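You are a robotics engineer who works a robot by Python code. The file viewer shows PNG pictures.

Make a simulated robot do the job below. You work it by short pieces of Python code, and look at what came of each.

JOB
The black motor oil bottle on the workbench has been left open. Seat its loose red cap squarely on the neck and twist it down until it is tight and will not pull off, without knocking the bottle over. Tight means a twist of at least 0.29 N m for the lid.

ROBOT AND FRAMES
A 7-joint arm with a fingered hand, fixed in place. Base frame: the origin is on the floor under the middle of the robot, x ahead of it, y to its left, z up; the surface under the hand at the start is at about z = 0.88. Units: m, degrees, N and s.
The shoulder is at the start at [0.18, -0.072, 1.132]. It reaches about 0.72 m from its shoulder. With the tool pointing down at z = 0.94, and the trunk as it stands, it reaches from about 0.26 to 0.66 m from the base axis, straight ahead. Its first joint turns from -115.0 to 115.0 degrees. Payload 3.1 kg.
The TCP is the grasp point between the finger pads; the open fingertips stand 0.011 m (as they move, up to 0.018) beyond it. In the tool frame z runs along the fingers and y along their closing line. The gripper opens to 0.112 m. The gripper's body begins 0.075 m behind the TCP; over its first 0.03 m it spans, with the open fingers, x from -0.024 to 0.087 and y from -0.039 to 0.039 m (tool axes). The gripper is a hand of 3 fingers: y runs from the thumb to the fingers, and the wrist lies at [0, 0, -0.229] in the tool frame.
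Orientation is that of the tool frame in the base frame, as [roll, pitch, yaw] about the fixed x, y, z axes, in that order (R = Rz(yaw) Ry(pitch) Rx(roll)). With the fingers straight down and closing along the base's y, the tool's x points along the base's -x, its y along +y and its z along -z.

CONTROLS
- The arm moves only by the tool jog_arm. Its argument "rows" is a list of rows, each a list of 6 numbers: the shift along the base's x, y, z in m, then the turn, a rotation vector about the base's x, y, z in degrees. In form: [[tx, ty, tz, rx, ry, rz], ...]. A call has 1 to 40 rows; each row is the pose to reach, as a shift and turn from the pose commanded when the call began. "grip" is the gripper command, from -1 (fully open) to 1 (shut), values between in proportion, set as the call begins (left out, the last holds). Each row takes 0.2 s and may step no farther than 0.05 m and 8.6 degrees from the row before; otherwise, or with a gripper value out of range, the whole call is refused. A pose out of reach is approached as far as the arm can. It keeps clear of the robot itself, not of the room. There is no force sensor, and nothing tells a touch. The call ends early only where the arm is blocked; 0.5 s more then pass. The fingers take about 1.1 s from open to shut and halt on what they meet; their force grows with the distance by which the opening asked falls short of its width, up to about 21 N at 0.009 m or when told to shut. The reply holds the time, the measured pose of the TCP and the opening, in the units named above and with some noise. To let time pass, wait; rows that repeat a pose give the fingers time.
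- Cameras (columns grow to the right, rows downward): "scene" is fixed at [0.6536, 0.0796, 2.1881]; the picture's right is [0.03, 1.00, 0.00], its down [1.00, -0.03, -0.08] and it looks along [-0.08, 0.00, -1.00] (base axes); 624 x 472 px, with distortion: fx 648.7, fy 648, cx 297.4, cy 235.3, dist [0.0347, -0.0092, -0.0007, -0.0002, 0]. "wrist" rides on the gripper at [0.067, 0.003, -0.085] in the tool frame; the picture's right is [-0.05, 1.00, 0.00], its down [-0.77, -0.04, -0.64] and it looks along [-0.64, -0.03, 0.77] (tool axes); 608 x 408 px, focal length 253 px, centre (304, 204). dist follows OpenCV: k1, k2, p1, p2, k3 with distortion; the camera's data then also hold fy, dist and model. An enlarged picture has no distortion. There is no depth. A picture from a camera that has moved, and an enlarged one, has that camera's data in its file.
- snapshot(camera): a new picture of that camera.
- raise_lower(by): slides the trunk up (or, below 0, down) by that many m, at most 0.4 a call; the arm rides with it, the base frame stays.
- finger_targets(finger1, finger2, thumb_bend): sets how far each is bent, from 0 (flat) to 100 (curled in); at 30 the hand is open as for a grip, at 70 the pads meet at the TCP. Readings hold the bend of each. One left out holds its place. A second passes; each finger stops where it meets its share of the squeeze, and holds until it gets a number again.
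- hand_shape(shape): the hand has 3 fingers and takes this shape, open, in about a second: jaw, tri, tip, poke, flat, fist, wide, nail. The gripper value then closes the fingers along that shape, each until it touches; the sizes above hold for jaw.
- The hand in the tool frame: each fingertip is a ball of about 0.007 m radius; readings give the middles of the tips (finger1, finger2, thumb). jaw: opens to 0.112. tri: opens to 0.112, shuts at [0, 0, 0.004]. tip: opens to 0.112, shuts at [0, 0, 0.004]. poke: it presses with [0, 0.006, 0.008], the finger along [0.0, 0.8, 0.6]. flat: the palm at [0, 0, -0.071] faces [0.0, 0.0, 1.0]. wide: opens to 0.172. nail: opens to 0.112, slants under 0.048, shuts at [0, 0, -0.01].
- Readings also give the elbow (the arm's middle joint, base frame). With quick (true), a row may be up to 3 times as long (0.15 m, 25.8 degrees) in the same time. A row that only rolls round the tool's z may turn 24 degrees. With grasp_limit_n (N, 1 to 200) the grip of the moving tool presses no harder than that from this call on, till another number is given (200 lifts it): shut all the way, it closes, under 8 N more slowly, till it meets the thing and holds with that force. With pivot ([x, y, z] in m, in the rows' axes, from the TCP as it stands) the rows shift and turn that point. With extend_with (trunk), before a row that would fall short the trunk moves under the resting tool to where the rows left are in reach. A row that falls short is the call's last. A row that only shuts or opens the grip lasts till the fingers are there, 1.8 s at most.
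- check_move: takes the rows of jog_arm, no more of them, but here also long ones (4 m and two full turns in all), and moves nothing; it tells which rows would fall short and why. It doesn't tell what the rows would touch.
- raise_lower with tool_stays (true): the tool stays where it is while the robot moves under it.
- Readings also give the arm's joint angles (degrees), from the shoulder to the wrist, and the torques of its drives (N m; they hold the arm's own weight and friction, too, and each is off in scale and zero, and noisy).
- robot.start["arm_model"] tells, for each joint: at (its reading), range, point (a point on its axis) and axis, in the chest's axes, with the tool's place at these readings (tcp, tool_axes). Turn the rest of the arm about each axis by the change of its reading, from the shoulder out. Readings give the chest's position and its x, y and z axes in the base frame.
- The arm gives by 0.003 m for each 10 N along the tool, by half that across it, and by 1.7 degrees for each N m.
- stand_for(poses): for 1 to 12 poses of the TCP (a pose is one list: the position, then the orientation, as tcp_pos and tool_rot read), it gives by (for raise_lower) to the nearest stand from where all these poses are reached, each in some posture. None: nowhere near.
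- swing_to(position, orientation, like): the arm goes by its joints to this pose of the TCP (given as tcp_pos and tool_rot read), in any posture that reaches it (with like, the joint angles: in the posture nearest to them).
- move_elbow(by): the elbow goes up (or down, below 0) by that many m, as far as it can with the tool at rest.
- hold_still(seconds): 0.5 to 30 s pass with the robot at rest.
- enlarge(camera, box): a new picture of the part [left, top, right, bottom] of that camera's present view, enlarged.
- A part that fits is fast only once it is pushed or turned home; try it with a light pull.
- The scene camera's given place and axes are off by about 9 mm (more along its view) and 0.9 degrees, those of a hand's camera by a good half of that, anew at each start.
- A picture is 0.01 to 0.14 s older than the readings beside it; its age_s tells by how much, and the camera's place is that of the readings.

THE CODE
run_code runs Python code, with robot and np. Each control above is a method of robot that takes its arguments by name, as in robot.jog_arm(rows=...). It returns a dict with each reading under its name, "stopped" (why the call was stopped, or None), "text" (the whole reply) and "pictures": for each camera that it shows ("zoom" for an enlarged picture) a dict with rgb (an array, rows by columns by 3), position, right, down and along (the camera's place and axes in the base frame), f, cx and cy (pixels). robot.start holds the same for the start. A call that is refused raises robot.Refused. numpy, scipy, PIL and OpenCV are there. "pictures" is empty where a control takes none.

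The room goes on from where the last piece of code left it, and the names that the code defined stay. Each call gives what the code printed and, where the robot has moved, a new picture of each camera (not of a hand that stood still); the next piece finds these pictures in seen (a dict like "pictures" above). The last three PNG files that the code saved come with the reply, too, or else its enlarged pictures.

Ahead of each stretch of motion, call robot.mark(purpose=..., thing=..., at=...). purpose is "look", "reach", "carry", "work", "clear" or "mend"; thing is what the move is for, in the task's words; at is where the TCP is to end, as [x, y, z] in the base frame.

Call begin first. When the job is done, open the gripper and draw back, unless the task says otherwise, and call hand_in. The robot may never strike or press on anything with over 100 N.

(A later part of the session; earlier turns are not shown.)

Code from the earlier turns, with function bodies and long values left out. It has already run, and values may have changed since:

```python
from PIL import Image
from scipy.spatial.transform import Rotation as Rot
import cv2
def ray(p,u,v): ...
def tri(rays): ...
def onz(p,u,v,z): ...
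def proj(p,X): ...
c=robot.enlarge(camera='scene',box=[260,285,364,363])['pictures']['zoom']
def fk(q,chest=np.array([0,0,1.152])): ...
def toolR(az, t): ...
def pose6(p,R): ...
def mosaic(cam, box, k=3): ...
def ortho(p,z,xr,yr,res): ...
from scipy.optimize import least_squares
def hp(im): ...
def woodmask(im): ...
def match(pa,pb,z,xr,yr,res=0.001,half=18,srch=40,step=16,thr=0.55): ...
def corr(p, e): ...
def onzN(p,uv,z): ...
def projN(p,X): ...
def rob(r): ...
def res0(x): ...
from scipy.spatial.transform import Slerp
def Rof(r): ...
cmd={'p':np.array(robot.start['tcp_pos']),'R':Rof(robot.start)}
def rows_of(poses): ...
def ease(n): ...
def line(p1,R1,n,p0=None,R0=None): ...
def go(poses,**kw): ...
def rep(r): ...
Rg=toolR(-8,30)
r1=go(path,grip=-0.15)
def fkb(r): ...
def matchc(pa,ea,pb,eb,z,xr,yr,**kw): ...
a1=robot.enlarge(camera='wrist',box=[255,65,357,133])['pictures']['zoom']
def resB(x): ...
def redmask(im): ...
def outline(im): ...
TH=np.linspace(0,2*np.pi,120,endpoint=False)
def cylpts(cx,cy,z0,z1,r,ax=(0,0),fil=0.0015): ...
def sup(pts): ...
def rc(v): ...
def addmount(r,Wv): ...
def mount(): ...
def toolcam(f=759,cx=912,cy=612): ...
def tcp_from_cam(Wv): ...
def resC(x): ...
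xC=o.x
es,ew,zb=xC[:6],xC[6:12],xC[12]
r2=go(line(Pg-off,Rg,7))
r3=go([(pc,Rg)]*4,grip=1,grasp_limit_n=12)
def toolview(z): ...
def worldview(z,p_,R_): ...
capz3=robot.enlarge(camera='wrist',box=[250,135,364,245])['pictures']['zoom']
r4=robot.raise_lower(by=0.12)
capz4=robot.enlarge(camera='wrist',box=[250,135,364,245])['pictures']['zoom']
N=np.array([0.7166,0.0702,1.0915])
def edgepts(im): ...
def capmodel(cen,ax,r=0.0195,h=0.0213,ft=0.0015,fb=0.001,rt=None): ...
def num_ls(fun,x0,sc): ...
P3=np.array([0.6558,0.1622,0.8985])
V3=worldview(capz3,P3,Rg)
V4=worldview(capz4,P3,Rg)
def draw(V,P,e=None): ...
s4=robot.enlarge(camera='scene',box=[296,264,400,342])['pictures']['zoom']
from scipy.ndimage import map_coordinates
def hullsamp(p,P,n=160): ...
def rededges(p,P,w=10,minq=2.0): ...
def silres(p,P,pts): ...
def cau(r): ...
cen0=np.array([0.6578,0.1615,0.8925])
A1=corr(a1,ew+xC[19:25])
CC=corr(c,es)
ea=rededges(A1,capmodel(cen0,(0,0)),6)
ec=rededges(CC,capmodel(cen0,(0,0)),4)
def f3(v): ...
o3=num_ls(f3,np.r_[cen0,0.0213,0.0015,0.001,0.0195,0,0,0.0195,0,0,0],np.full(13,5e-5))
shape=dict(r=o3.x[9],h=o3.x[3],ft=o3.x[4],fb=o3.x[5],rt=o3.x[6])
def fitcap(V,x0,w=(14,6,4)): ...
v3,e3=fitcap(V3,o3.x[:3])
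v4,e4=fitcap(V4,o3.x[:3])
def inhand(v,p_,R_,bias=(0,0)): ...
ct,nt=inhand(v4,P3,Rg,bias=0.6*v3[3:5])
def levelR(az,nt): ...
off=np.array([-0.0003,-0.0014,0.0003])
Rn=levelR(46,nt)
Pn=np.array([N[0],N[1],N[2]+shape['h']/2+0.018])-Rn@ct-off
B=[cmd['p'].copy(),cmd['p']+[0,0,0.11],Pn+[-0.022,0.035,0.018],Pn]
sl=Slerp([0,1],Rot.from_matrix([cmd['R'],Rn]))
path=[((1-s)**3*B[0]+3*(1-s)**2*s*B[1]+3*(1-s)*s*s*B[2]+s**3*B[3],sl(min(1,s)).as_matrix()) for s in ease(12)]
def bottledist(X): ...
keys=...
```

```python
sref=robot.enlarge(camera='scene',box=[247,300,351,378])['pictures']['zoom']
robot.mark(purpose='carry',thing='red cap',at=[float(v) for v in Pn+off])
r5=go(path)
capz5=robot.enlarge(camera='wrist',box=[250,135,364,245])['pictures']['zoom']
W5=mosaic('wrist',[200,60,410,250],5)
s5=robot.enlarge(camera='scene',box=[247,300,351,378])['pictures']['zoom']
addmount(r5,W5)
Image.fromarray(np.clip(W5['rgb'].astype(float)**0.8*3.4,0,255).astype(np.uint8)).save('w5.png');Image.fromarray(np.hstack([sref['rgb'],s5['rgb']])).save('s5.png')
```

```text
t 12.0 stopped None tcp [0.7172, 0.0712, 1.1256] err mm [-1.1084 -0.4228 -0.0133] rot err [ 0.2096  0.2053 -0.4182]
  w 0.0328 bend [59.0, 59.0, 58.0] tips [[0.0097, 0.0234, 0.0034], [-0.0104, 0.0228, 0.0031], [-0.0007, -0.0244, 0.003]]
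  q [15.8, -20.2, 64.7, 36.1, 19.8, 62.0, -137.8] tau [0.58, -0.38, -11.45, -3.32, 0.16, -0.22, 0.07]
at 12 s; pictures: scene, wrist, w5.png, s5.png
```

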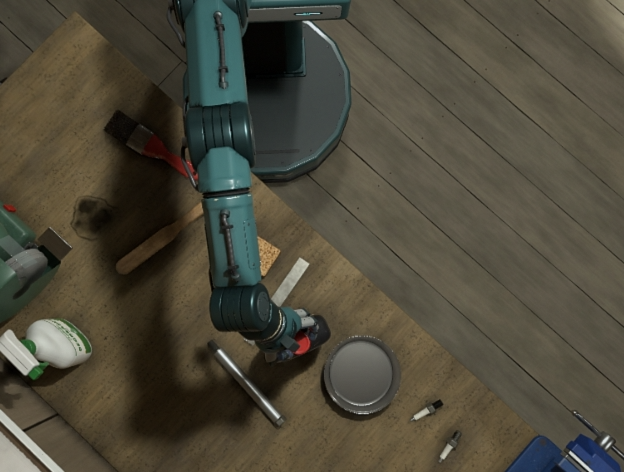

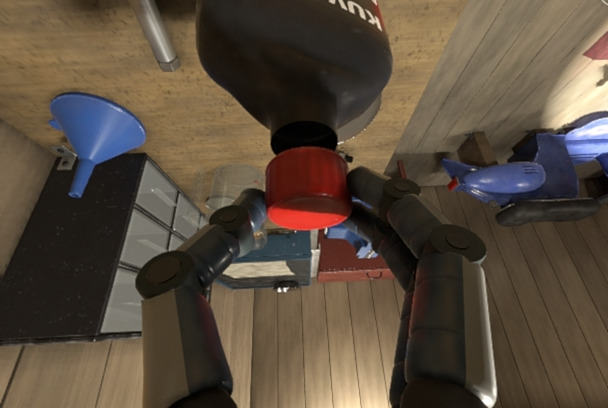

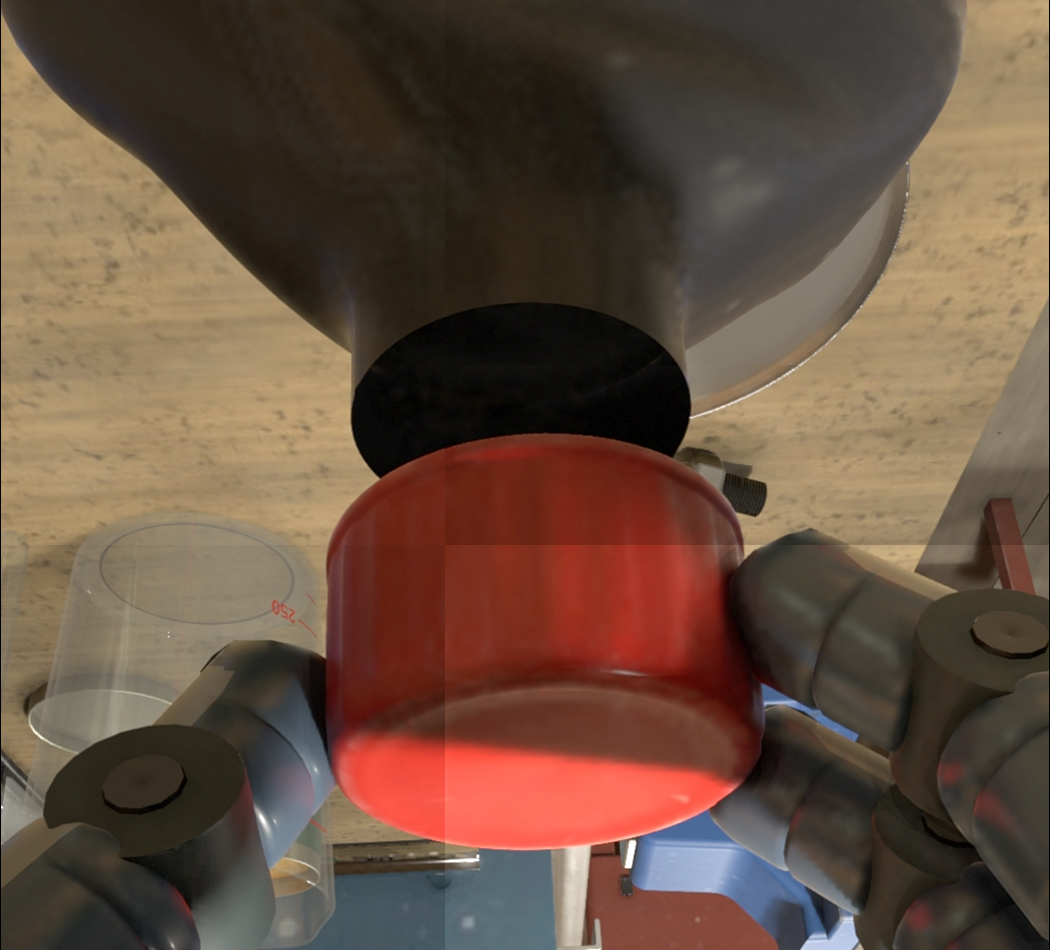

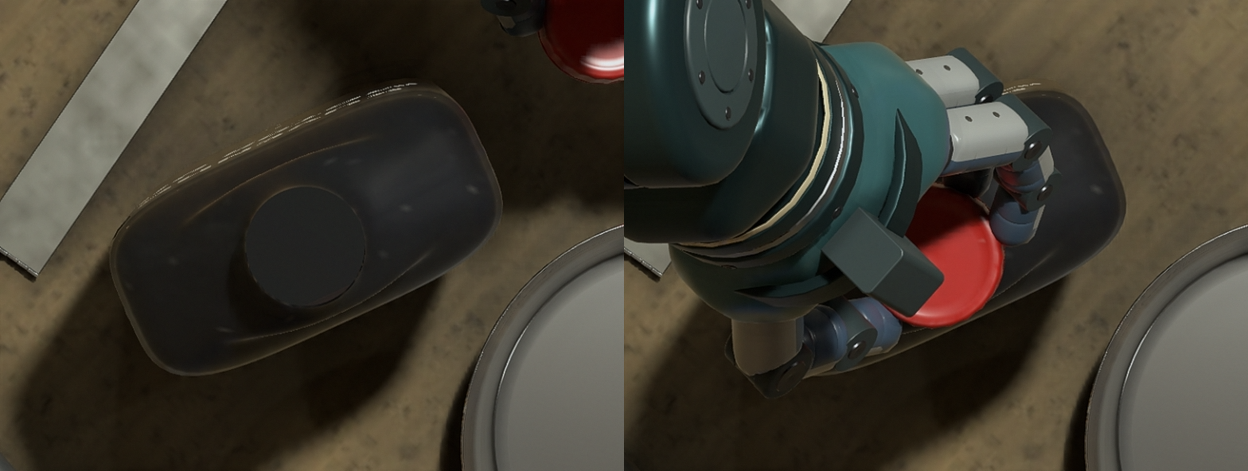

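```python
P5=np.array([0.7172,0.0712,1.1256]);R5=Rot.from_matrix([Rof(r5),tcp_from_cam(W5)[1]]).mean().as_matrix()
print(tcp_from_cam(W5)[0],Rot.from_matrix(tcp_from_cam(W5)[1]@Rn.T).as_rotvec(degrees=True), fkb(r5)[0], Rot.from_matrix(fkb(r5)[1]@Rn.T).as_rotvec(degrees=True))
V5=worldview(capz5,P5,R5)
v5,e5=fitcap(V5,P5+R5@ct)
nz=robot.enlarge(camera='wrist',box=[252,100,354,168])['pictures']['zoom'];NZ=worldview(nz,P5,R5)
def ring(cn,r,n=90):
    th=np.linspace(0,2*np.pi,n,endpoint=False);return np.array(cn)+np.stack([r*np.cos(th),r*np.sin(th),0*th],-1)
def darkedges(p,P,w,minq,absval=False):
    f=cv2.GaussianBlur(p['rgb'].astype(np.float32),(0,0),0.8);ch=np.sqrt(f.mean(-1)+2)
    pts,nn=hullsamp(p,P);ts=np.arange(-w,w+0.01,0.25);out=[]
    for q,n in zip(pts,nn):
        xy=q+ts[:,None]*n;v=map_coordinates(ch,[xy[:,1],xy[:,0]],order=1,mode='nearest');g=(v[4:]-v[:-4])
        if absval: g=np.abs(g)
        k=g.argmax();u=q+ts[k+2]*n;uo=(u+4*n).astype(int)
        try: px=f[uo[1],uo[0]]
        except IndexError: continue
        if g[k]>minq and 0<k<len(g)-1 and px[0]<1.7*px[1]+3: out.append(u)
    return np.array(out)
SR=corr(sref,es)
nv=np.r_[N,0.0171]
# start from points picked on the rim
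en0=np.array([[352,412],[530,303],[690,408],[400,336],[650,339],[372,467],[680,447]],float)
Wv5=worldview(W5,P5,R5)
ang=np.linspace(0,2*np.pi,24);es0=np.stack([305.5+60.5*np.cos(ang),245.5+60.5*np.sin(ang)],-1)
o=num_ls(lambda v:np.r_[silres(Wv5,ring(v[:3],v[3]),en0),silres(SR,ring(v[:3]+[v[4],v[5],0],v[3]),es0)],np.r_[nv,0,0],np.full(6,5e-5));nv=o.x;print(nv)
for w in (5,3):
    en=darkedges(NZ,ring(nv[:3],nv[3]),w,0.25);esr=darkedges(SR,ring(nv[:3]+[nv[4],nv[5],0],nv[3]),3,0.1,True)
    o=num_ls(lambda v:np.r_[cau(silres(NZ,ring(v[:3],v[3]),en)),cau(silres(SR,ring(v[:3]+[v[4],v[5],0],v[3]),esr))],nv,np.full(6,5e-5));nv=o.x;print('neck',nv,np.abs(o.fun).mean(),len(en),len(esr))
S5=corr(s5,es)
def fitcap_scene(Sv,v,w=(8,4)):
    d=np.zeros(2)
    for ww in w:
        e=rededges(Sv,capmodel(v[:3]+[d[0],d[1],0],v[3:5],**shape),ww,minq=6)
        o=num_ls(lambda d:cau(silres(Sv,capmodel(v[:3]+[d[0],d[1],0],v[3:5],**shape),e)),d,np.full(2,5e-5));d=o.x
    return v[:3]+[d[0],d[1],0],e
cs5,ecs=fitcap_scene(S5,v5)
print('cap-neck wrist',(v5[:3]-nv[:3])*1000,'scene',(cs5-nv[:3]-[nv[4],nv[5],0])*1000)
Image.fromarray(np.vstack([np.hstack([draw(NZ,ring(nv[:3],nv[3]),en),draw(V5,capmodel(v5[:3],v5[3:],**shape),e5)]),np.hstack([draw(SR,ring(nv[:3]+[nv[4],nv[5],0],nv[3]),esr),draw(S5,capmodel(cs5,v5[3:],**shape),ecs)])[:,:1216]])).save('fit.png')
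```

```text
[0.7182 0.0712 1.1251] [ 0.1774  0.2725 -0.1954] [0.7167 0.0706 1.1249] [ 0.3494  0.2068 -0.1501]
cap [0.7164 0.0712 1.1193] tilt deg [ 2.8667 -2.4013] res 0.453215321493087 143
[ 0.7185  0.0728  1.0904  0.017  -0.0021 -0.0026]
neck [ 0.7181  0.0723  1.0909  0.0169 -0.0014 -0.0024] 0.5342765812031844 103 159
neck [ 0.7181  0.0723  1.0909  0.0169 -0.0014 -0.0025] 0.4936666482330247 103 154
cap-neck wrist [-1.69   -1.0526 28.4217] scene [ 0.4882  1.1833 28.4217]
at 12 s; pictures: fit.png
```

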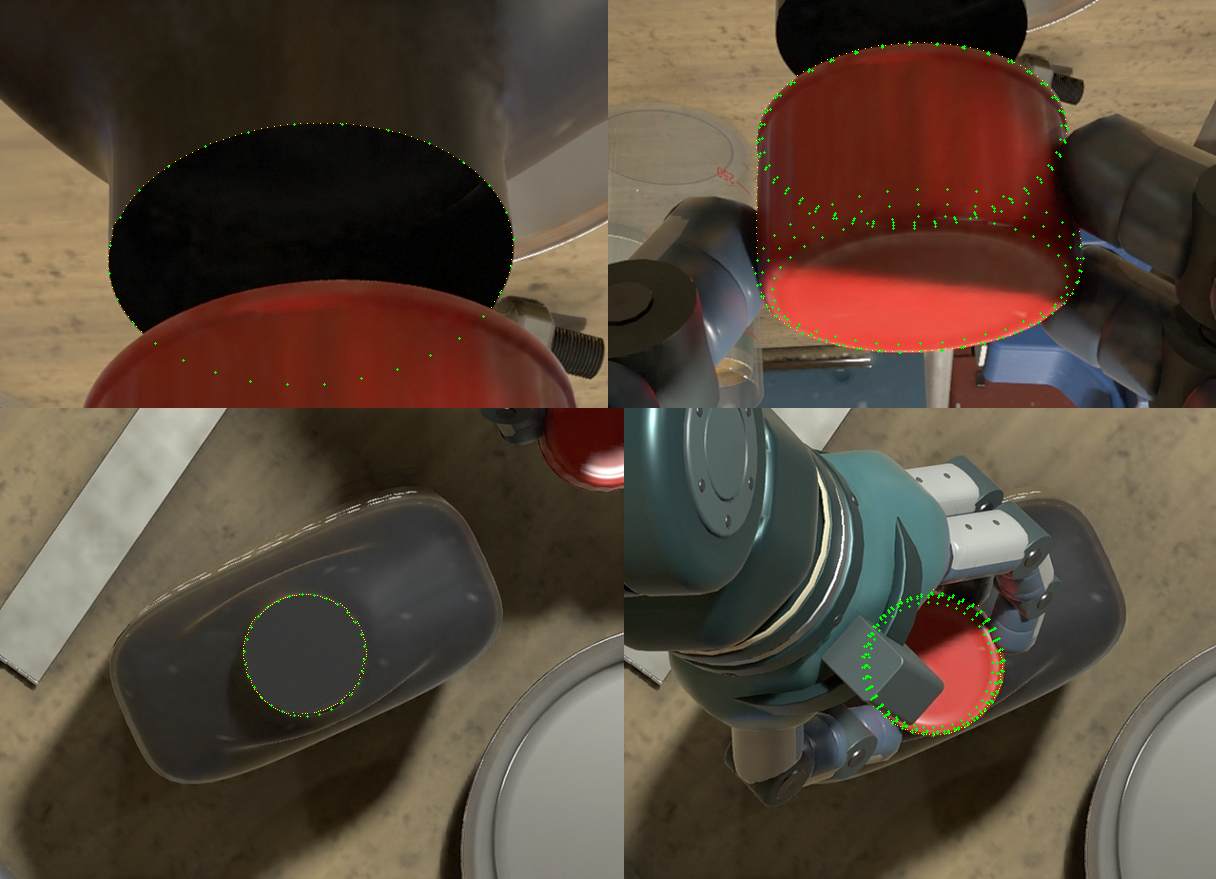

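```python
def wristD(p_,R_): w=p_-0.229*R_[:,2];return np.hypot(w[0]-0.0615,w[1]-0.002),w[2]
# cap centre in hand (depth from the scene view), neck in the same frame
capw=v5[:3]+np.array([0.0012,0.0012,-0.0006])
ct,nt=inhand(np.r_[capw,v5[3:]],P5,R5,bias=(0.0065,-0.0065));print(ct,nt)
Nw=np.r_[capw[:2]-[0.0002,0.0009],1.0909];print('neck',Nw)
off=P5-cmd['p'];dRo=R5@cmd['R'].T;print(off)
def cmd_for(capc,az,ct,nt):
    R_=levelR(az,nt);return capc-R_@ct-off,dRo.T@R_
p6,R6=cmd_for(Nw+[0,0,shape['h']/2+0.002],41,ct,nt)
print('tilt',np.degrees(np.arccos(-R6[2,2])),wristD(p6,R6),wristD(cmd['p'],cmd['R']))
robot.mark(purpose='carry',thing='red cap',at=[float(v) for v in p6+off-[0,0,0.017]])
r6=go(line(p6,R6,4))
def look(r,tag='',x0=None):
    cz=robot.enlarge(camera='wrist',box=[240,95,374,245])['pictures']['zoom']
    sz=robot.enlarge(camera='scene',box=[247,300,351,378])['pictures']['zoom']
    addmount(r,cz);pt,Rt=tcp_from_cam(cz)
    Pm=(pt+r['tcp_pos'])/2;Rm=Rot.from_matrix([Rof(r),Rt,fkb(r)[1]]).mean().as_matrix()
    V=worldview(cz,Pm,Rm)
    v,e=fitcap(V,Pm+Rm@ct if x0 is None else x0)
    Sv=corr(sz,es);cs,ecs=fitcap_scene(Sv,v)
    print('tcp',Pm,'scene cap-neck mm',(cs-nv[:3]-[nv[4],nv[5],0])*1000)
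    Image.fromarray(np.hstack([np.pad(draw(V,capmodel(v[:3],v[3:],**shape),e),((0,63),(0,0),(0,0))),draw(Sv,capmodel(cs,v[3:],**shape),ecs)])).save('fit.png')
    return dict(P=Pm,R=Rm,v=v,cs=cs,V=V,S=Sv)
L6=look(r6)
```

```text
[0.0019 0.0004 0.0067] [-0.3724  0.0188 -0.9279]
neck [0.7174 0.0715 1.0909]
[-0.0011 -0.0004 -0.    ]
tilt 21.936329053998566 (np.float64(0.5944583656513701), np.float64(1.3226541113471002)) (np.float64(0.5920483957229843), np.float64(1.3329515580306128))
t 13.2 stopped None tcp [0.719, 0.071, 1.1098] err mm [ 0.7233 -0.037  -0.4338] rot err [ 0.0425  0.3291 -0.1209]
  w 0.0328 bend [59.0, 59.0, 58.0] tips [[0.0097, 0.0234, 0.0034], [-0.0104, 0.0228, 0.0031], [-0.0007, -0.0244, 0.003]]
  q [12.6, -17.7, 66.2, 35.3, 15.3, 62.0, -131.1] tau [0.53, -0.43, -11.29, -3.3, 0.07, -0.25, 0.03]
cap [0.7178 0.07   1.1039] tilt deg [ 0.2317 -0.5502] res 0.3719692500725791 144
tcp [0.7188 0.0703 1.1101] scene cap-neck mm [ 0.8834  0.4092 13.002 ]
at 13 s; pictures: scene, wrist, fit.png
```

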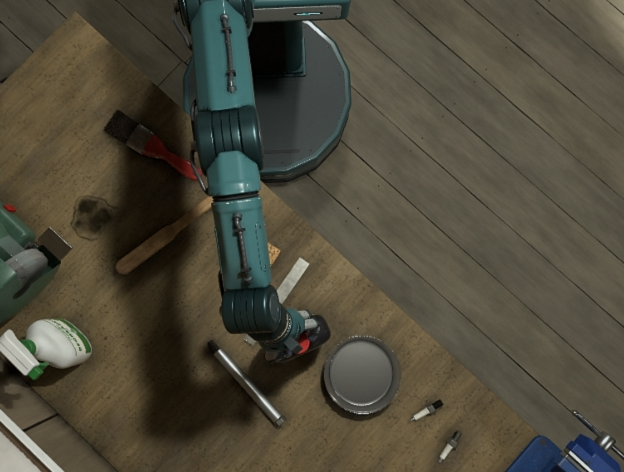

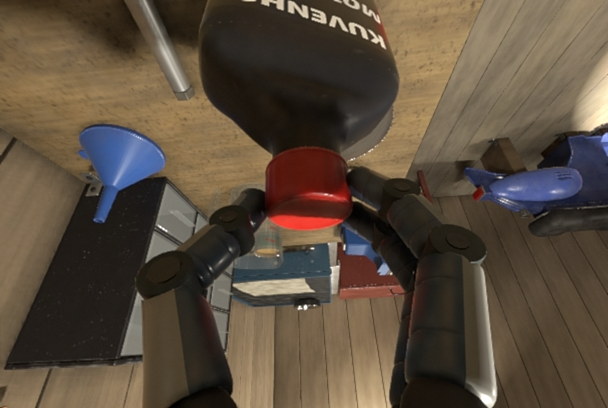

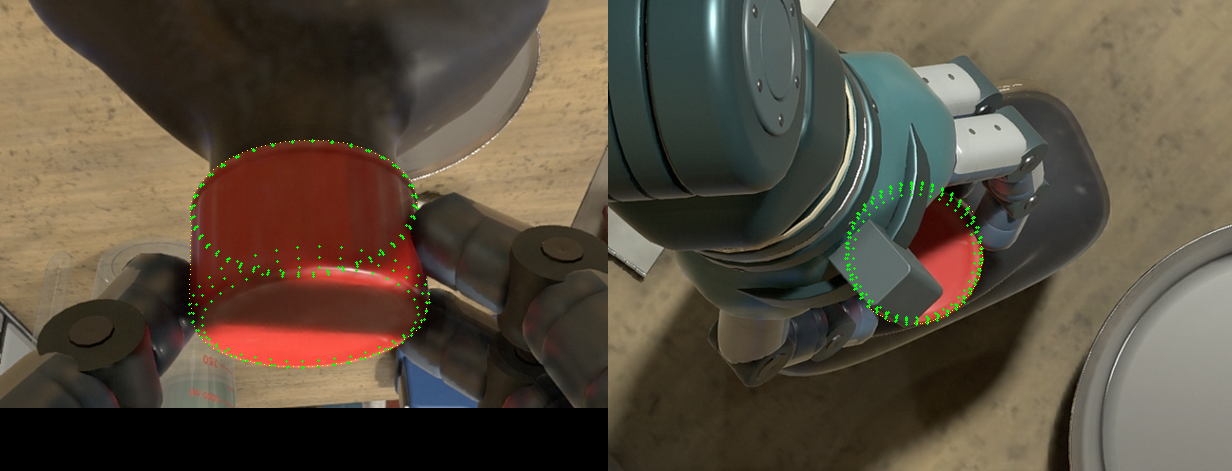

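```python
def jac(r):
    x,R,P,A=fk(r['joint angles'],np.zeros(3))
    return np.array([np.r_[np.cross(A[i],x-P[i]),A[i]] for i in range(7)])
print(jac(r6))
p7=cmd['p']+[-0.0006,-0.0002,-0.015]
r7=go([(cmd['p']+[-0.0006,-0.0002,-0.001],R6)]+line(p7,R6,4,p0=cmd['p']+[-0.0006,-0.0002,-0.001]))
L7=look(r7)
```

```text
[[ 0.0691 -0.6544 -0.0003  0.001   0.0005 -1.    ]
 [ 0.0997 -0.5177 -0.0002  0.001   0.0005 -1.    ]
 [-0.1592 -0.014  -0.5247 -0.0889  0.996   0.0004]
 [-0.2237 -0.0199 -0.2959 -0.0889  0.996   0.0004]
 [-0.0068  0.195   0.0523  0.9763  0.0872 -0.1983]
 [-0.2201  0.0088 -0.0614 -0.0336  0.9653  0.2591]
 [-0.      0.0001  0.      0.2693  0.2585 -0.9277]]
t 14.5 stopped None tcp [0.7168, 0.0701, 1.1036] err mm [-0.8767 -0.737   8.3662] rot err [ 0.2945 -0.246   0.0051]
  w 0.0331 bend [59.0, 59.0, 58.0] tips [[0.0097, 0.0234, 0.0034], [-0.0104, 0.0228, 0.0031], [-0.0007, -0.0244, 0.003]]
  q [12.8, -17.9, 67.4, 35.4, 15.7, 60.3, -131.7] tau [0.28, 0.44, -2.11, 1.37, -0.85, 0.96, -0.02]
cap [0.7161 0.0698 1.0995] tilt deg [ 1.5469 -1.5635] res 0.39442389261903554 144
tcp [0.7169 0.0701 1.1038] scene cap-neck mm [0.1502 0.1851 8.6016]
at 14 s; pictures: scene, wrist, fit.png
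```

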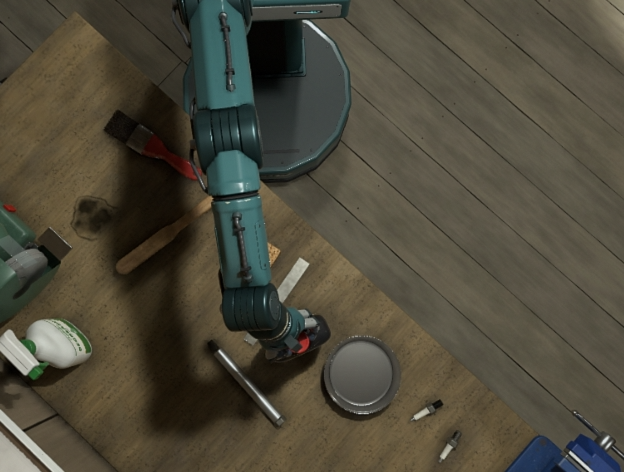

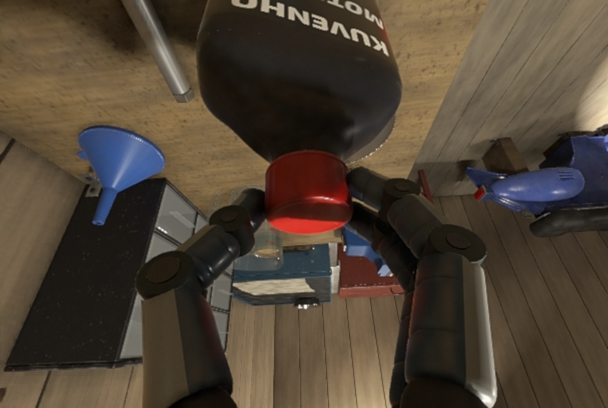

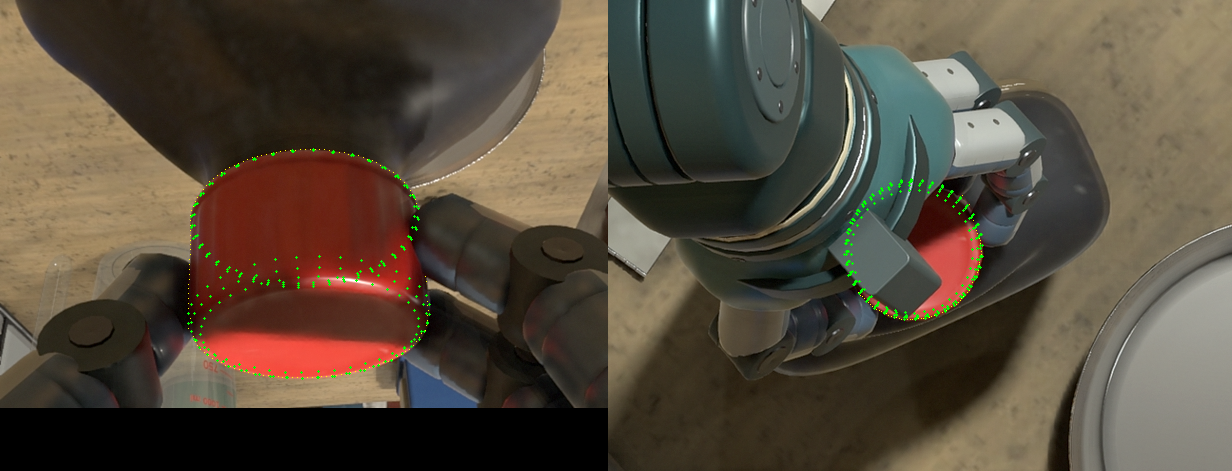

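```python
def Rz(a): return Rot.from_euler('z',a,degrees=True).as_matrix()
def arc(piv,ang,n,dz=0.0,dz0=0.0,p0=None,R0=None):
    p0=cmd['p'] if p0 is None else p0;R0=cmd['R'] if R0 is None else R0
    s_=np.arange(1,n+1)/n;s_=0.7*s_+0.3*(0.5-0.5*np.cos(np.pi*s_))
    return [(piv+Rz(ang*s)@(p0-piv)+[0,0,dz0*min(1,(i+1)/2)+dz*s],Rz(ang*s)@R0) for i,s in enumerate(s_)]
piv=cmd['p']+[0.0005,0.0009,0]
path=arc(piv,-70,10,dz=-0.0007,dz0=0.004)
print(wristD(*path[-1]),robot.check_move(rows=rows_of(path))['text'])
robot.mark(purpose='work',thing='red cap',at=[float(v) for v in path[-1][0]])
r8=go(path)
ct=L7['R'].T@(L7['v'][:3]-L7['P'])
L8=look(r8)
```

```text
(np.float64(0.5894116612549065), np.float64(1.3109541113471002)) every row is in reach
fingertips at the last pose, as now bent (base frame): [[0.721, 0.095, 1.092], [0.736, 0.085, 1.099], [0.706, 0.05, 1.096]]
t 17.0 stopped None tcp [0.7154, 0.0707, 1.1024] err mm [-1.76   -1.199   3.8662] rot err [ 0.1929 -0.5412  0.0556]
  w 0.033 bend [59.0, 59.0, 58.0] tips [[0.0094, 0.0216, 0.0038], [-0.0104, 0.0228, 0.0031], [-0.0007, -0.0244, 0.003]]
  q [-1.2, -12.3, 61.7, 46.8, -17.1, 55.0, -39.6] tau [-0.45, -1.03, -5.97, -0.58, 0.47, 0.22, 0.1]
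cap [0.7156 0.0717 1.0989] tilt deg [-0.3804 -1.4609] res 0.3020598375275902 142
tcp [0.7159 0.0711 1.1026] scene cap-neck mm [0.5034 0.3572 8.0042]
at 17 s; pictures: scene, wrist, fit.png
```

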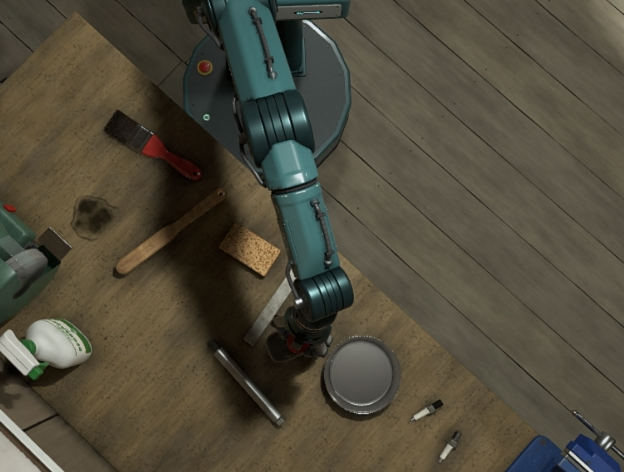

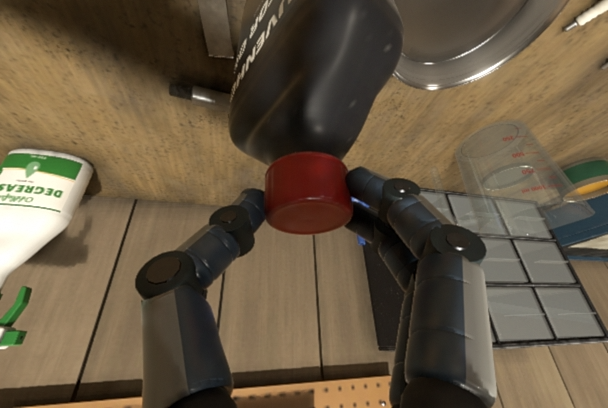

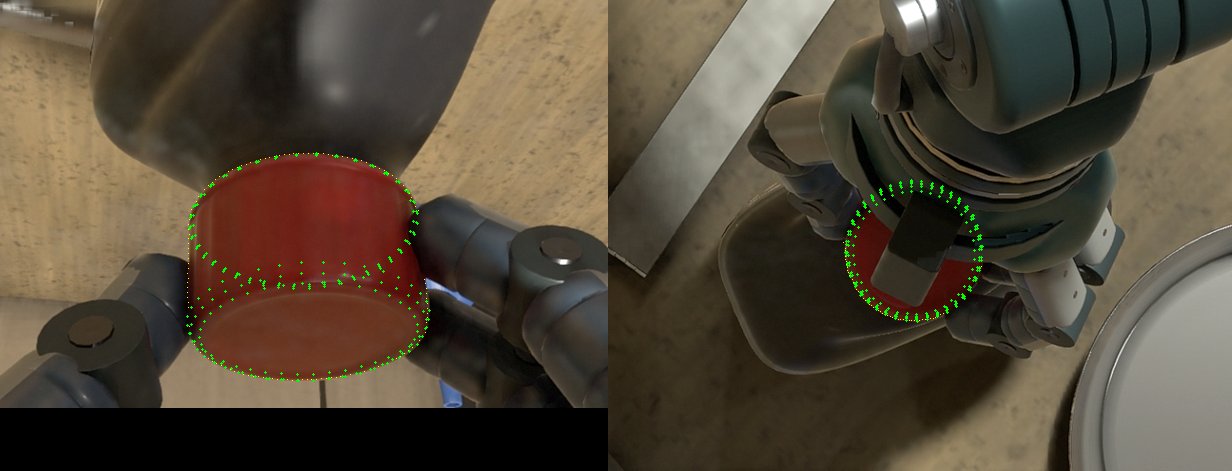

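```python
AX=np.array([0.7172,0.0715])   # neck axis
def offaz(az): return np.array([np.interp(az,[-29,43],[-0.0004,-0.0002]),np.interp(az,[-29,43],[-0.0008,-0.0005]),0.0])
def grasp_pose(az,t,zG):
    R_=toolR(az,t);return np.r_[AX,zG]-0.0035*R_[:,2]-offaz(az),R_
def azt(R_): z=R_[:,2];y=R_[:,1];return np.degrees(np.arctan2(-y[0],y[1])),np.degrees(np.arccos(-z[2]))
def swingback(az1,t1,zG,n,lift):
    az0,t0=azt(cmd['R']);p0=cmd['p']+[0,0,lift];R0=cmd['R']
    pn,Rn_=grasp_pose(az0,t0,zG);dp=p0-pn;dR=Rot.from_matrix(R0@Rn_.T).as_rotvec()
    path=[(p0,R0)]
    s_=np.arange(1,n+1)/n;s_=0.65*s_+0.35*(0.5-0.5*np.cos(np.pi*s_))
    for s in s_:
        p_,R_=grasp_pose(az0+(az1-az0)*s,t0+(t1-t0)*s,zG)
        path.append((p_+dp*(1-s),Rot.from_rotvec(dR*(1-s)).as_matrix()@R_))
    return path
def maxstep(path):
    Rs=[cmd['R']]+[R_ for _,R_ in path];return max(np.degrees(Rot.from_matrix(b_@a_.T).magnitude()) for a_,b_ in zip(Rs,Rs[1:]))
print(azt(cmd['R']))
path=swingback(57,32,1.0995,13,0.004)
path.insert(0,(cmd['p']+[0,0,0.003],cmd['R']))
print(maxstep(path),wristD(*path[-1]),wristD(*grasp_pose(-47,32,1.0995)),robot.check_move(rows=rows_of(path))['text'])
robot.mark(purpose='reach',thing='red cap',at=[float(v) for v in path[-1][0]])
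r9=go(path,grip=-0.05)
L9=look(r9,x0=np.r_[AX-0.001,1.099])
```

```text
(np.float64(-28.768862370408552), np.float64(21.936329053998705))
7.95575514907376 (np.float64(0.589739646732948), np.float64(1.296671182356369)) (np.float64(0.5941369060415546), np.float64(1.296671182356369)) every row is in reach
fingertips at the last pose, as now bent (base frame): [[0.693, 0.076, 1.094], [0.703, 0.091, 1.105], [0.736, 0.058, 1.1]]
t 20.5 stopped None tcp [0.7141, 0.0698, 1.1029] err mm [-2.2898 -0.6445  0.4318] rot err [ 0.3529  0.174  -0.1874]
  w 0.058 bend [49.0, 49.0, 49.0] tips [[0.0097, 0.0359, 0.0042], [-0.0097, 0.0362, 0.004], [0.0004, -0.0369, 0.0029]]
  q [23.3, -26.0, 67.6, 39.1, 31.1, 57.2, -157.4] tau [-0.36, 0.33, -10.76, -3.81, 0.17, -0.07, 0.03]
cap [0.7156 0.0695 1.0988] tilt deg [ 1.4167 -0.6212] res 0.45269240622446966 160
tcp [0.7146 0.07   1.1029] scene cap-neck mm [0.0701 0.8064 7.9213]
at 20 s; pictures: scene, wrist, fit.png
```

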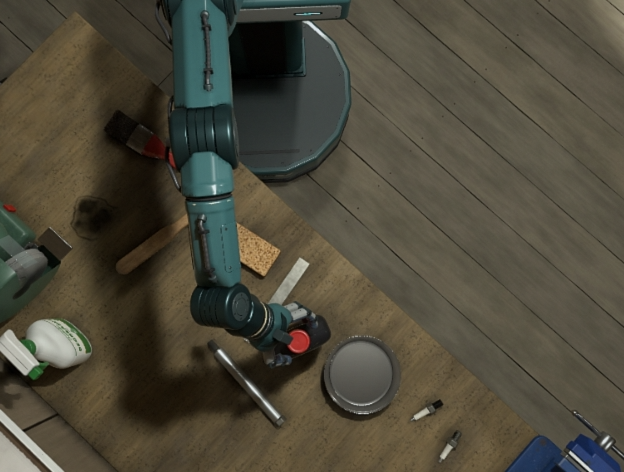

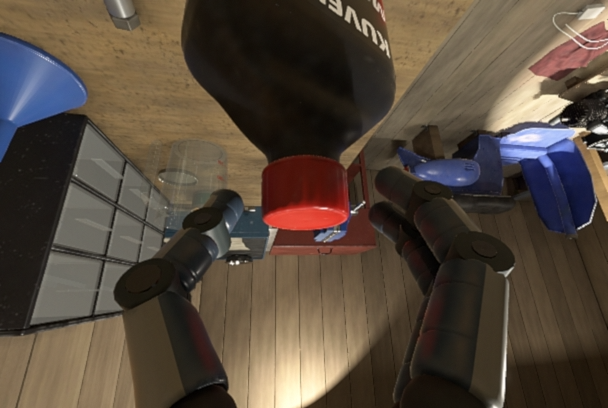

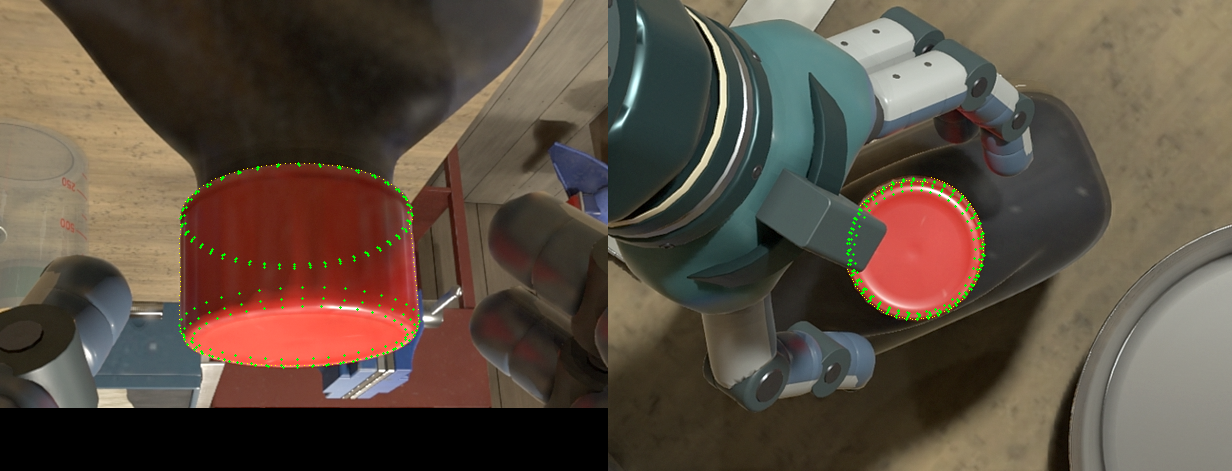

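```python
def stroke_path(az1,n,press,pitch=0.003,first=True,t=32,zG=None,dxy=(0.0004,0)):
    az0,_=azt(cmd['R']);path=[(cmd['p'].copy(),cmd['R'].copy())] if first else []
    z0=cmd['p'][2]
    s_=np.arange(1,n+1)/n;s_=0.7*s_+0.3*(0.5-0.5*np.cos(np.pi*s_))
    for i,s in enumerate(s_):
        p_,R_=grasp_pose(az0+(az1-az0)*s,t,1.1);p_[:2]+=dxy
        p_[2]=z0-press*min(1,(i+1)/2)-pitch*(az0-az1)*s/360
        path.append((p_,R_))
    return path
def wrench(r,base):
    J=jac(r);d=np.array(r['joint torques'])-base
    sg=np.array([0.45,0.45,0.4,0.25,0.08,0.08,0.035])
    A_=np.vstack([-J/sg[:,None],np.diag(1/np.array([2,2,50,0.15,0.15,5]))])
    w=np.linalg.lstsq(A_,np.r_[d/sg,np.zeros(6)],rcond=None)[0];return w
# gravity model of the drives from the free readings
def gfeat(r):
    x,R,P,A=fk(r['joint angles'],np.zeros(3));g=np.array([0,0,-9.81])
    pts=[(P[3],3),(P[5],5),(x-0.1*R[:,2],7),(x+0.05*R[:,0]-0.1*R[:,2],7)]
    return np.array([[-(A[i]@np.cross(X-P[i],g)) if i<k else 0 for X,k in pts] for i in range(7)])
free=[robot.start,r1,r2,r3,r4,r5,r6,r9]
def fitg():
    sg=np.array([0.45,0.45,0.4,0.25,0.08,0.08,0.035])
    A_=np.vstack([np.hstack([gfeat(r),np.eye(7)])/sg[:,None] for r in free]);b_=np.concatenate([np.array(r['joint torques'])/sg for r in free])
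    return np.linalg.lstsq(A_,b_,rcond=None)[0]
gm=fitg();grav=lambda r:np.hstack([gfeat(r),np.eye(7)])@gm
print(gm);print(np.std([np.array(r['joint torques'])-grav(r) for r in free],0))
for r in (r7,r8):print(wrench(r,grav(r)))
path=stroke_path(-47,14,0.006);print(maxstep(path))
robot.mark(purpose='work',thing='red cap',at=[float(v) for v in path[-1][0]])
r10=go(path,grip=1,grasp_limit_n=16)
print('wrench',wrench(r10,grav(r10)),np.array(r10['joint torques'])-grav(r10))
L10=look(r10,x0=np.r_[AX-0.001,1.098])
```

```text
[ 2.4158  0.631   0.4322  0.1185  0.2039  0.     -0.181  -0.7046 -0.0366
 -0.0141  0.0232]
[0.3542 0.2766 0.2725 0.2167 0.0358 0.0542 0.0242]
[ 0.1848  0.426  16.6669 -0.0187 -0.0191 -0.0578]
[-0.4212 -1.2452  9.9882  0.0649  0.0529  0.0895]
8.671326569718508
Traceback (most recent call last):
  File "code23", line 31, in <module>
    r10=go(path,grip=1,grasp_limit_n=16)
  File "code7", line 15, in go
    r=robot.jog_arm(rows=rows_of(poses),**kw)
Refused: row 8 steps farther than a row can; nothing moved
at 20 s; pictures: scene, wrist
```

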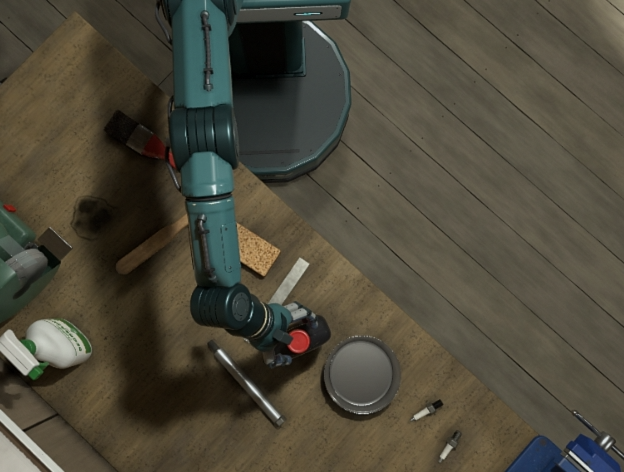

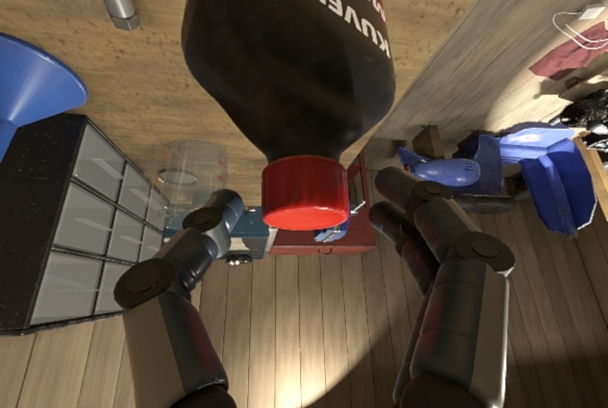

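```python
path=stroke_path(-47,15,0.006);print(maxstep(path))
robot.mark(purpose='work',thing='red cap',at=[float(v) for v in path[-1][0]])
r10=go(path,grip=1,grasp_limit_n=16)
print('wrench',wrench(r10,grav(r10)),np.array(r10['joint torques'])-grav(r10))
L10=look(r10,x0=np.r_[AX-0.001,1.098])
```

```text
8.114621387284107
t 25.3 stopped None tcp [0.7154, 0.0734, 1.0995] err mm [-1.3351 -0.2565  3.8985] rot err [ 0.3137 -0.6331  0.0251]
  w 0.0341 bend [60.0, 59.0, 57.0] tips [[0.01, 0.0203, 0.0033], [-0.0098, 0.0218, 0.0033], [-0.0001, -0.0246, 0.0025]]
  q [-10.1, -7.1, 64.9, 44.7, -33.5, 59.3, -10.8] tau [-0.1, 0.13, -7.39, -1.7, 0.19, 0.14, 0.12]
wrench [-0.3172 -0.0348  6.5778  0.1532  0.0461  0.1517] [-0.3     0.1323  3.5715  1.7635  0.4953  0.224   0.0959]
cap [0.7157 0.0719 1.098 ] tilt deg [-0.9744 -1.0082] res 0.516613776944752 140
tcp [0.7153 0.0733 1.0995] scene cap-neck mm [0.8663 0.3648 7.1045]
at 25 s; pictures: scene, wrist, fit.png
```

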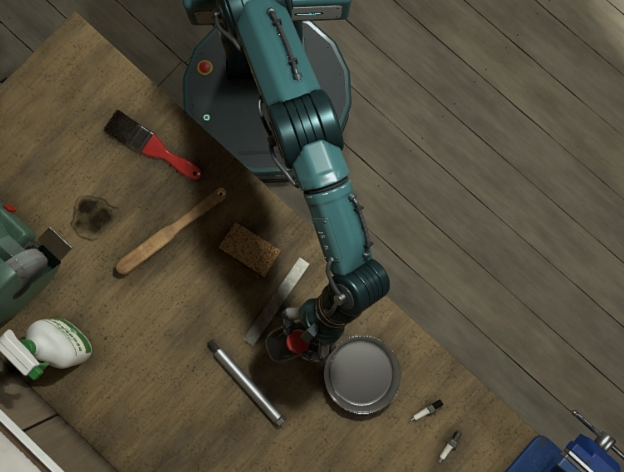

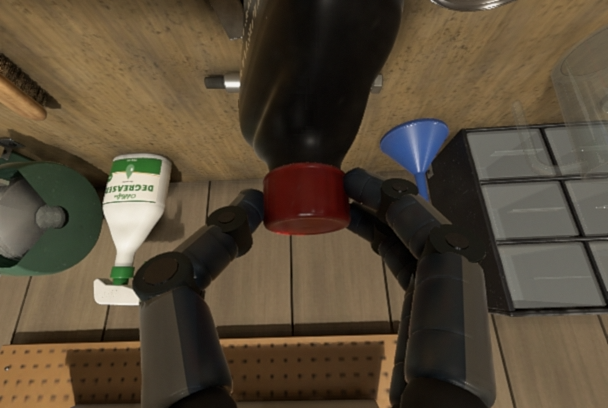

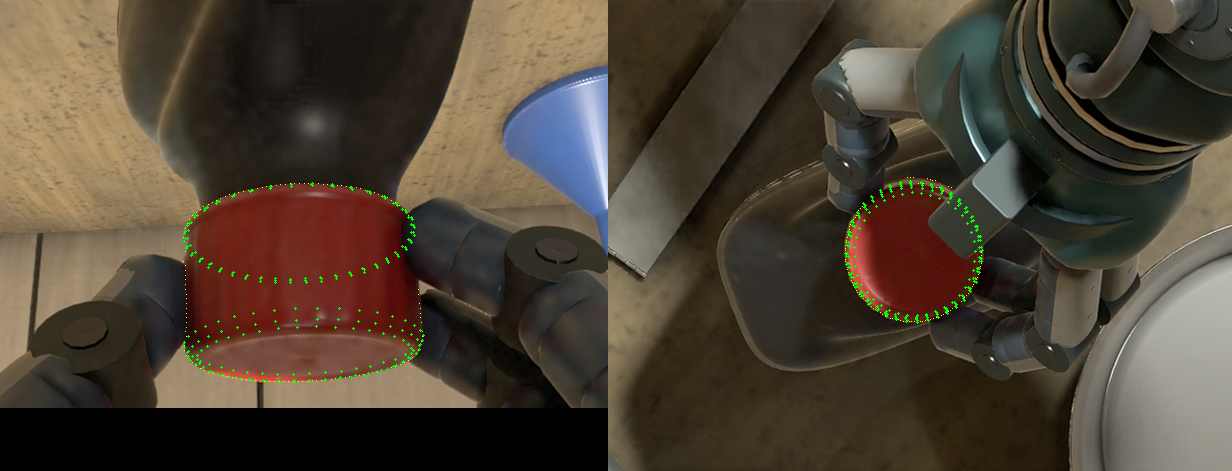

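```python
path=swingback(57,32,1.0995,15,0.0055)
path.insert(0,(cmd['p']+[0,0,0.004],cmd['R']))
print(maxstep(path))
robot.mark(purpose='reach',thing='red cap',at=[float(v) for v in path[-1][0]])
r11=go(path,grip=0.0)
free.append(r11);gm=fitg()
L11=look(r11,x0=np.r_[AX-0.001,1.098])
def bright(im): return np.clip(im.astype(float)**0.7*7,0,255).astype(np.uint8)
def grad(im):
    g=np.log(cv2.GaussianBlur(im.astype(np.float32).mean(-1),(0,0),1.2)+5);return np.hypot(cv2.Sobel(g,cv2.CV_32F,1,0),cv2.Sobel(g,cv2.CV_32F,0,1))
gref=grad(sref['rgb'])
def bottleyaw(im,side):
    # clockwise turn (deg) and shift (mm) of the bottle's end in the scene picture
    m=np.zeros(gref.shape,np.uint8)
    pts=[(440,88),(465,112),(490,165),(502,205),(492,238),(460,262),(430,275)] if side=='R' else [(150,203),(120,226),(110,255),(120,300),(150,355),(180,375),(230,368)]
    cv2.polylines(m,[np.array(pts)],False,1,14);m=m>0;g=grad(im);best=(-1,)
    yy,xx=np.nonzero(m);a0=gref[m]-gref[m].mean()
    for an in np.arange(-4,32,0.25):
        ca,sa=np.cos(np.radians(an)),np.sin(np.radians(an))
        for dx in (-4,-2,0,2,4):
            X=305+ca*(xx-305)-sa*(yy-232)+dx*0.93;Y=232+sa*(xx-305)+ca*(yy-232)-dx*0.36
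            v=map_coordinates(g,[Y,X],order=1);v=v-v.mean();sc=(v@a0)/np.linalg.norm(v)/np.linalg.norm(a0)
            if sc>best[0]:best=(round(float(sc),2),float(an),dx*0.29)
    return best
for nm,L,sd in (('7',L7,'R'),('8',L8,'L'),('9',L9,'R'),('10',L10,'L'),('11',L11,'R')): print(nm,bottleyaw(L['S']['rgb'],sd))
```

```text
8.311502729609238
t 29.2 stopped None tcp [0.7147, 0.0696, 1.1029] err mm [-1.6898 -0.8445  0.4318] rot err [0.0924 0.1422 0.106 ]
  w 0.0553 bend [50.0, 50.0, 50.0] tips [[0.0094, 0.0341, 0.005], [-0.0107, 0.0336, 0.0043], [0.0, -0.0351, 0.0033]]
  q [22.9, -25.5, 67.2, 38.6, 30.6, 58.1, -157.1] tau [0.78, -0.26, -11.45, -3.32, 0.23, -0.21, 0.05]
cap [0.7155 0.0704 1.0976] tilt deg [ 1.1636 -0.4704] res 0.3794447105481325 160
tcp [0.7147 0.0702 1.1031] scene cap-neck mm [0.7414 0.6939 6.6662]
7 (0.74, 0.25, -0.58)
8 (0.76, 0.5, 0.58)
9 (0.67, 1.0, 0.0)
10 (0.81, 2.25, 0.0)
11 (0.65, 5.0, -0.58)
at 29 s; pictures: scene, wrist, fit.png
```

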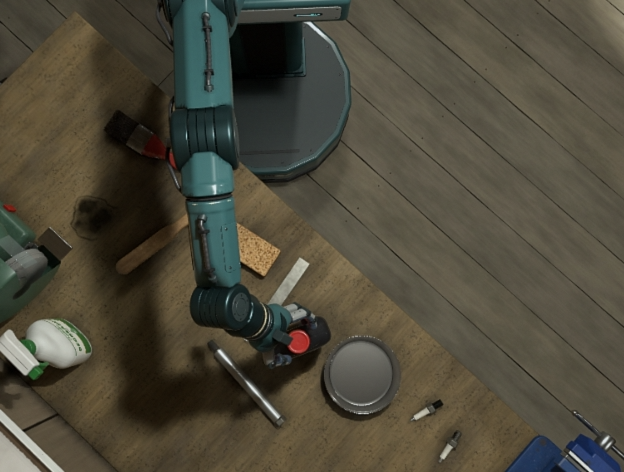

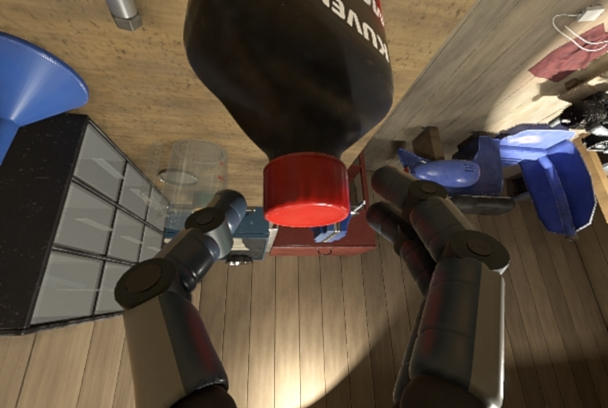

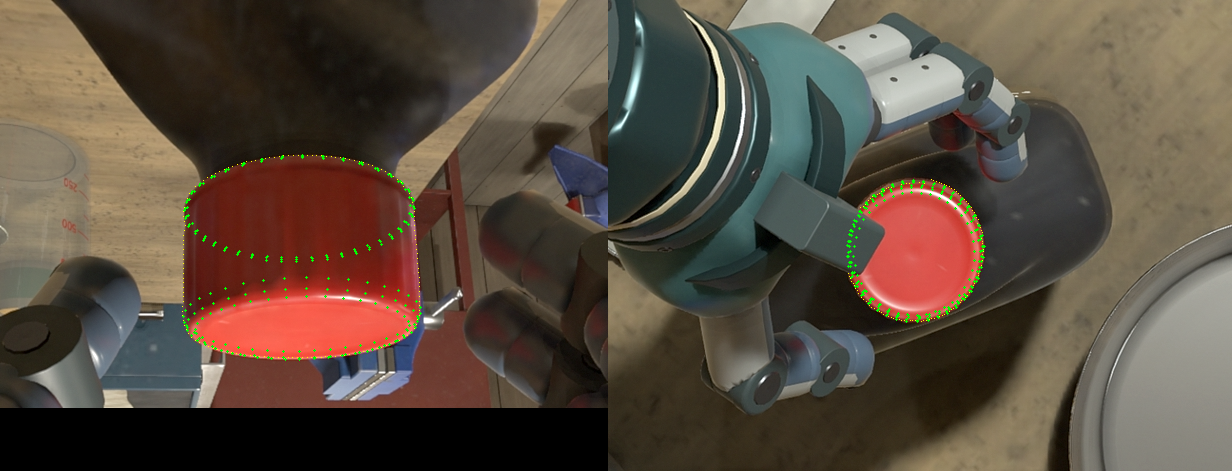

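```python
def stroke2(az1,n,press=0.0,pitch=0.004,first=False,t=32,dxy=(0.0007,0)):
    az0,_=azt(cmd['R']);path=[(cmd['p'].copy(),cmd['R'].copy())] if first else []
    z0=cmd['p'][2]
    if first:
        p_,R_=grasp_pose(az0,t,1.1);p_[:2]+=dxy;p_[2]=z0-press*0.6;path.append((p_,R_))
    s_=np.arange(1,n+1)/n;s_=0.7*s_+0.3*(0.5-0.5*np.cos(np.pi*s_))
    for i,s in enumerate(s_):
        p_,R_=grasp_pose(az0+(az1-az0)*s,t,1.1);p_[:2]+=dxy
        p_[2]=z0-press-pitch*(az0-az1)*s/360
        path.append((p_,R_))
    return path
def status(r,side):
    print('wrench',wrench(r,grav(r)),'dtau',np.array(r['joint torques'])-grav(r))
    L=look(r,x0=np.r_[AX-0.001,1.097]);print('bottle',[bottleyaw(L['S']['rgb'],s) for s in side]);return L
path=stroke2(10,7,press=0.012,first=True);print(maxstep(path))
robot.mark(purpose='work',thing='red cap',at=[float(v) for v in path[-1][0]])
r12=go(path,grip=1,grasp_limit_n=200)
L12=status(r12,'LR')
```

```text
7.837545168784033
t 32.2 stopped None tcp [0.7154, 0.0715, 1.0983] err mm [-0.9651 -0.3154  8.3541] rot err [ 0.4887 -0.8277  0.2146]
  w 0.0342 bend [61.0, 60.0, 56.0] tips [[0.0107, 0.0194, 0.0024], [-0.01, 0.0212, 0.0039], [0.0001, -0.0253, 0.0032]]
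  q [15.4, -27.4, 50.3, 75.2, -1.9, 21.6, -86.5] tau [0.38, 0.51, -1.64, 2.01, 0.02, 1.59, 0.03]
wrench [-0.1737  0.3471 16.1597 -0.042   0.019  -0.013 ] dtau [0.1176 0.5411 8.4231 5.3954 0.0606 1.9461 0.0033]
cap [0.7156 0.0705 1.0975] tilt deg [ 0.4402 -1.2305] res 0.45629092646869623 136
tcp [0.7147 0.0716 1.0977] scene cap-neck mm [0.9745 0.0694 6.611 ]
bottle [(0.68, 2.75, -0.58), (0.58, 5.25, -0.58)]
at 32 s; pictures: scene, wrist, fit.png
```

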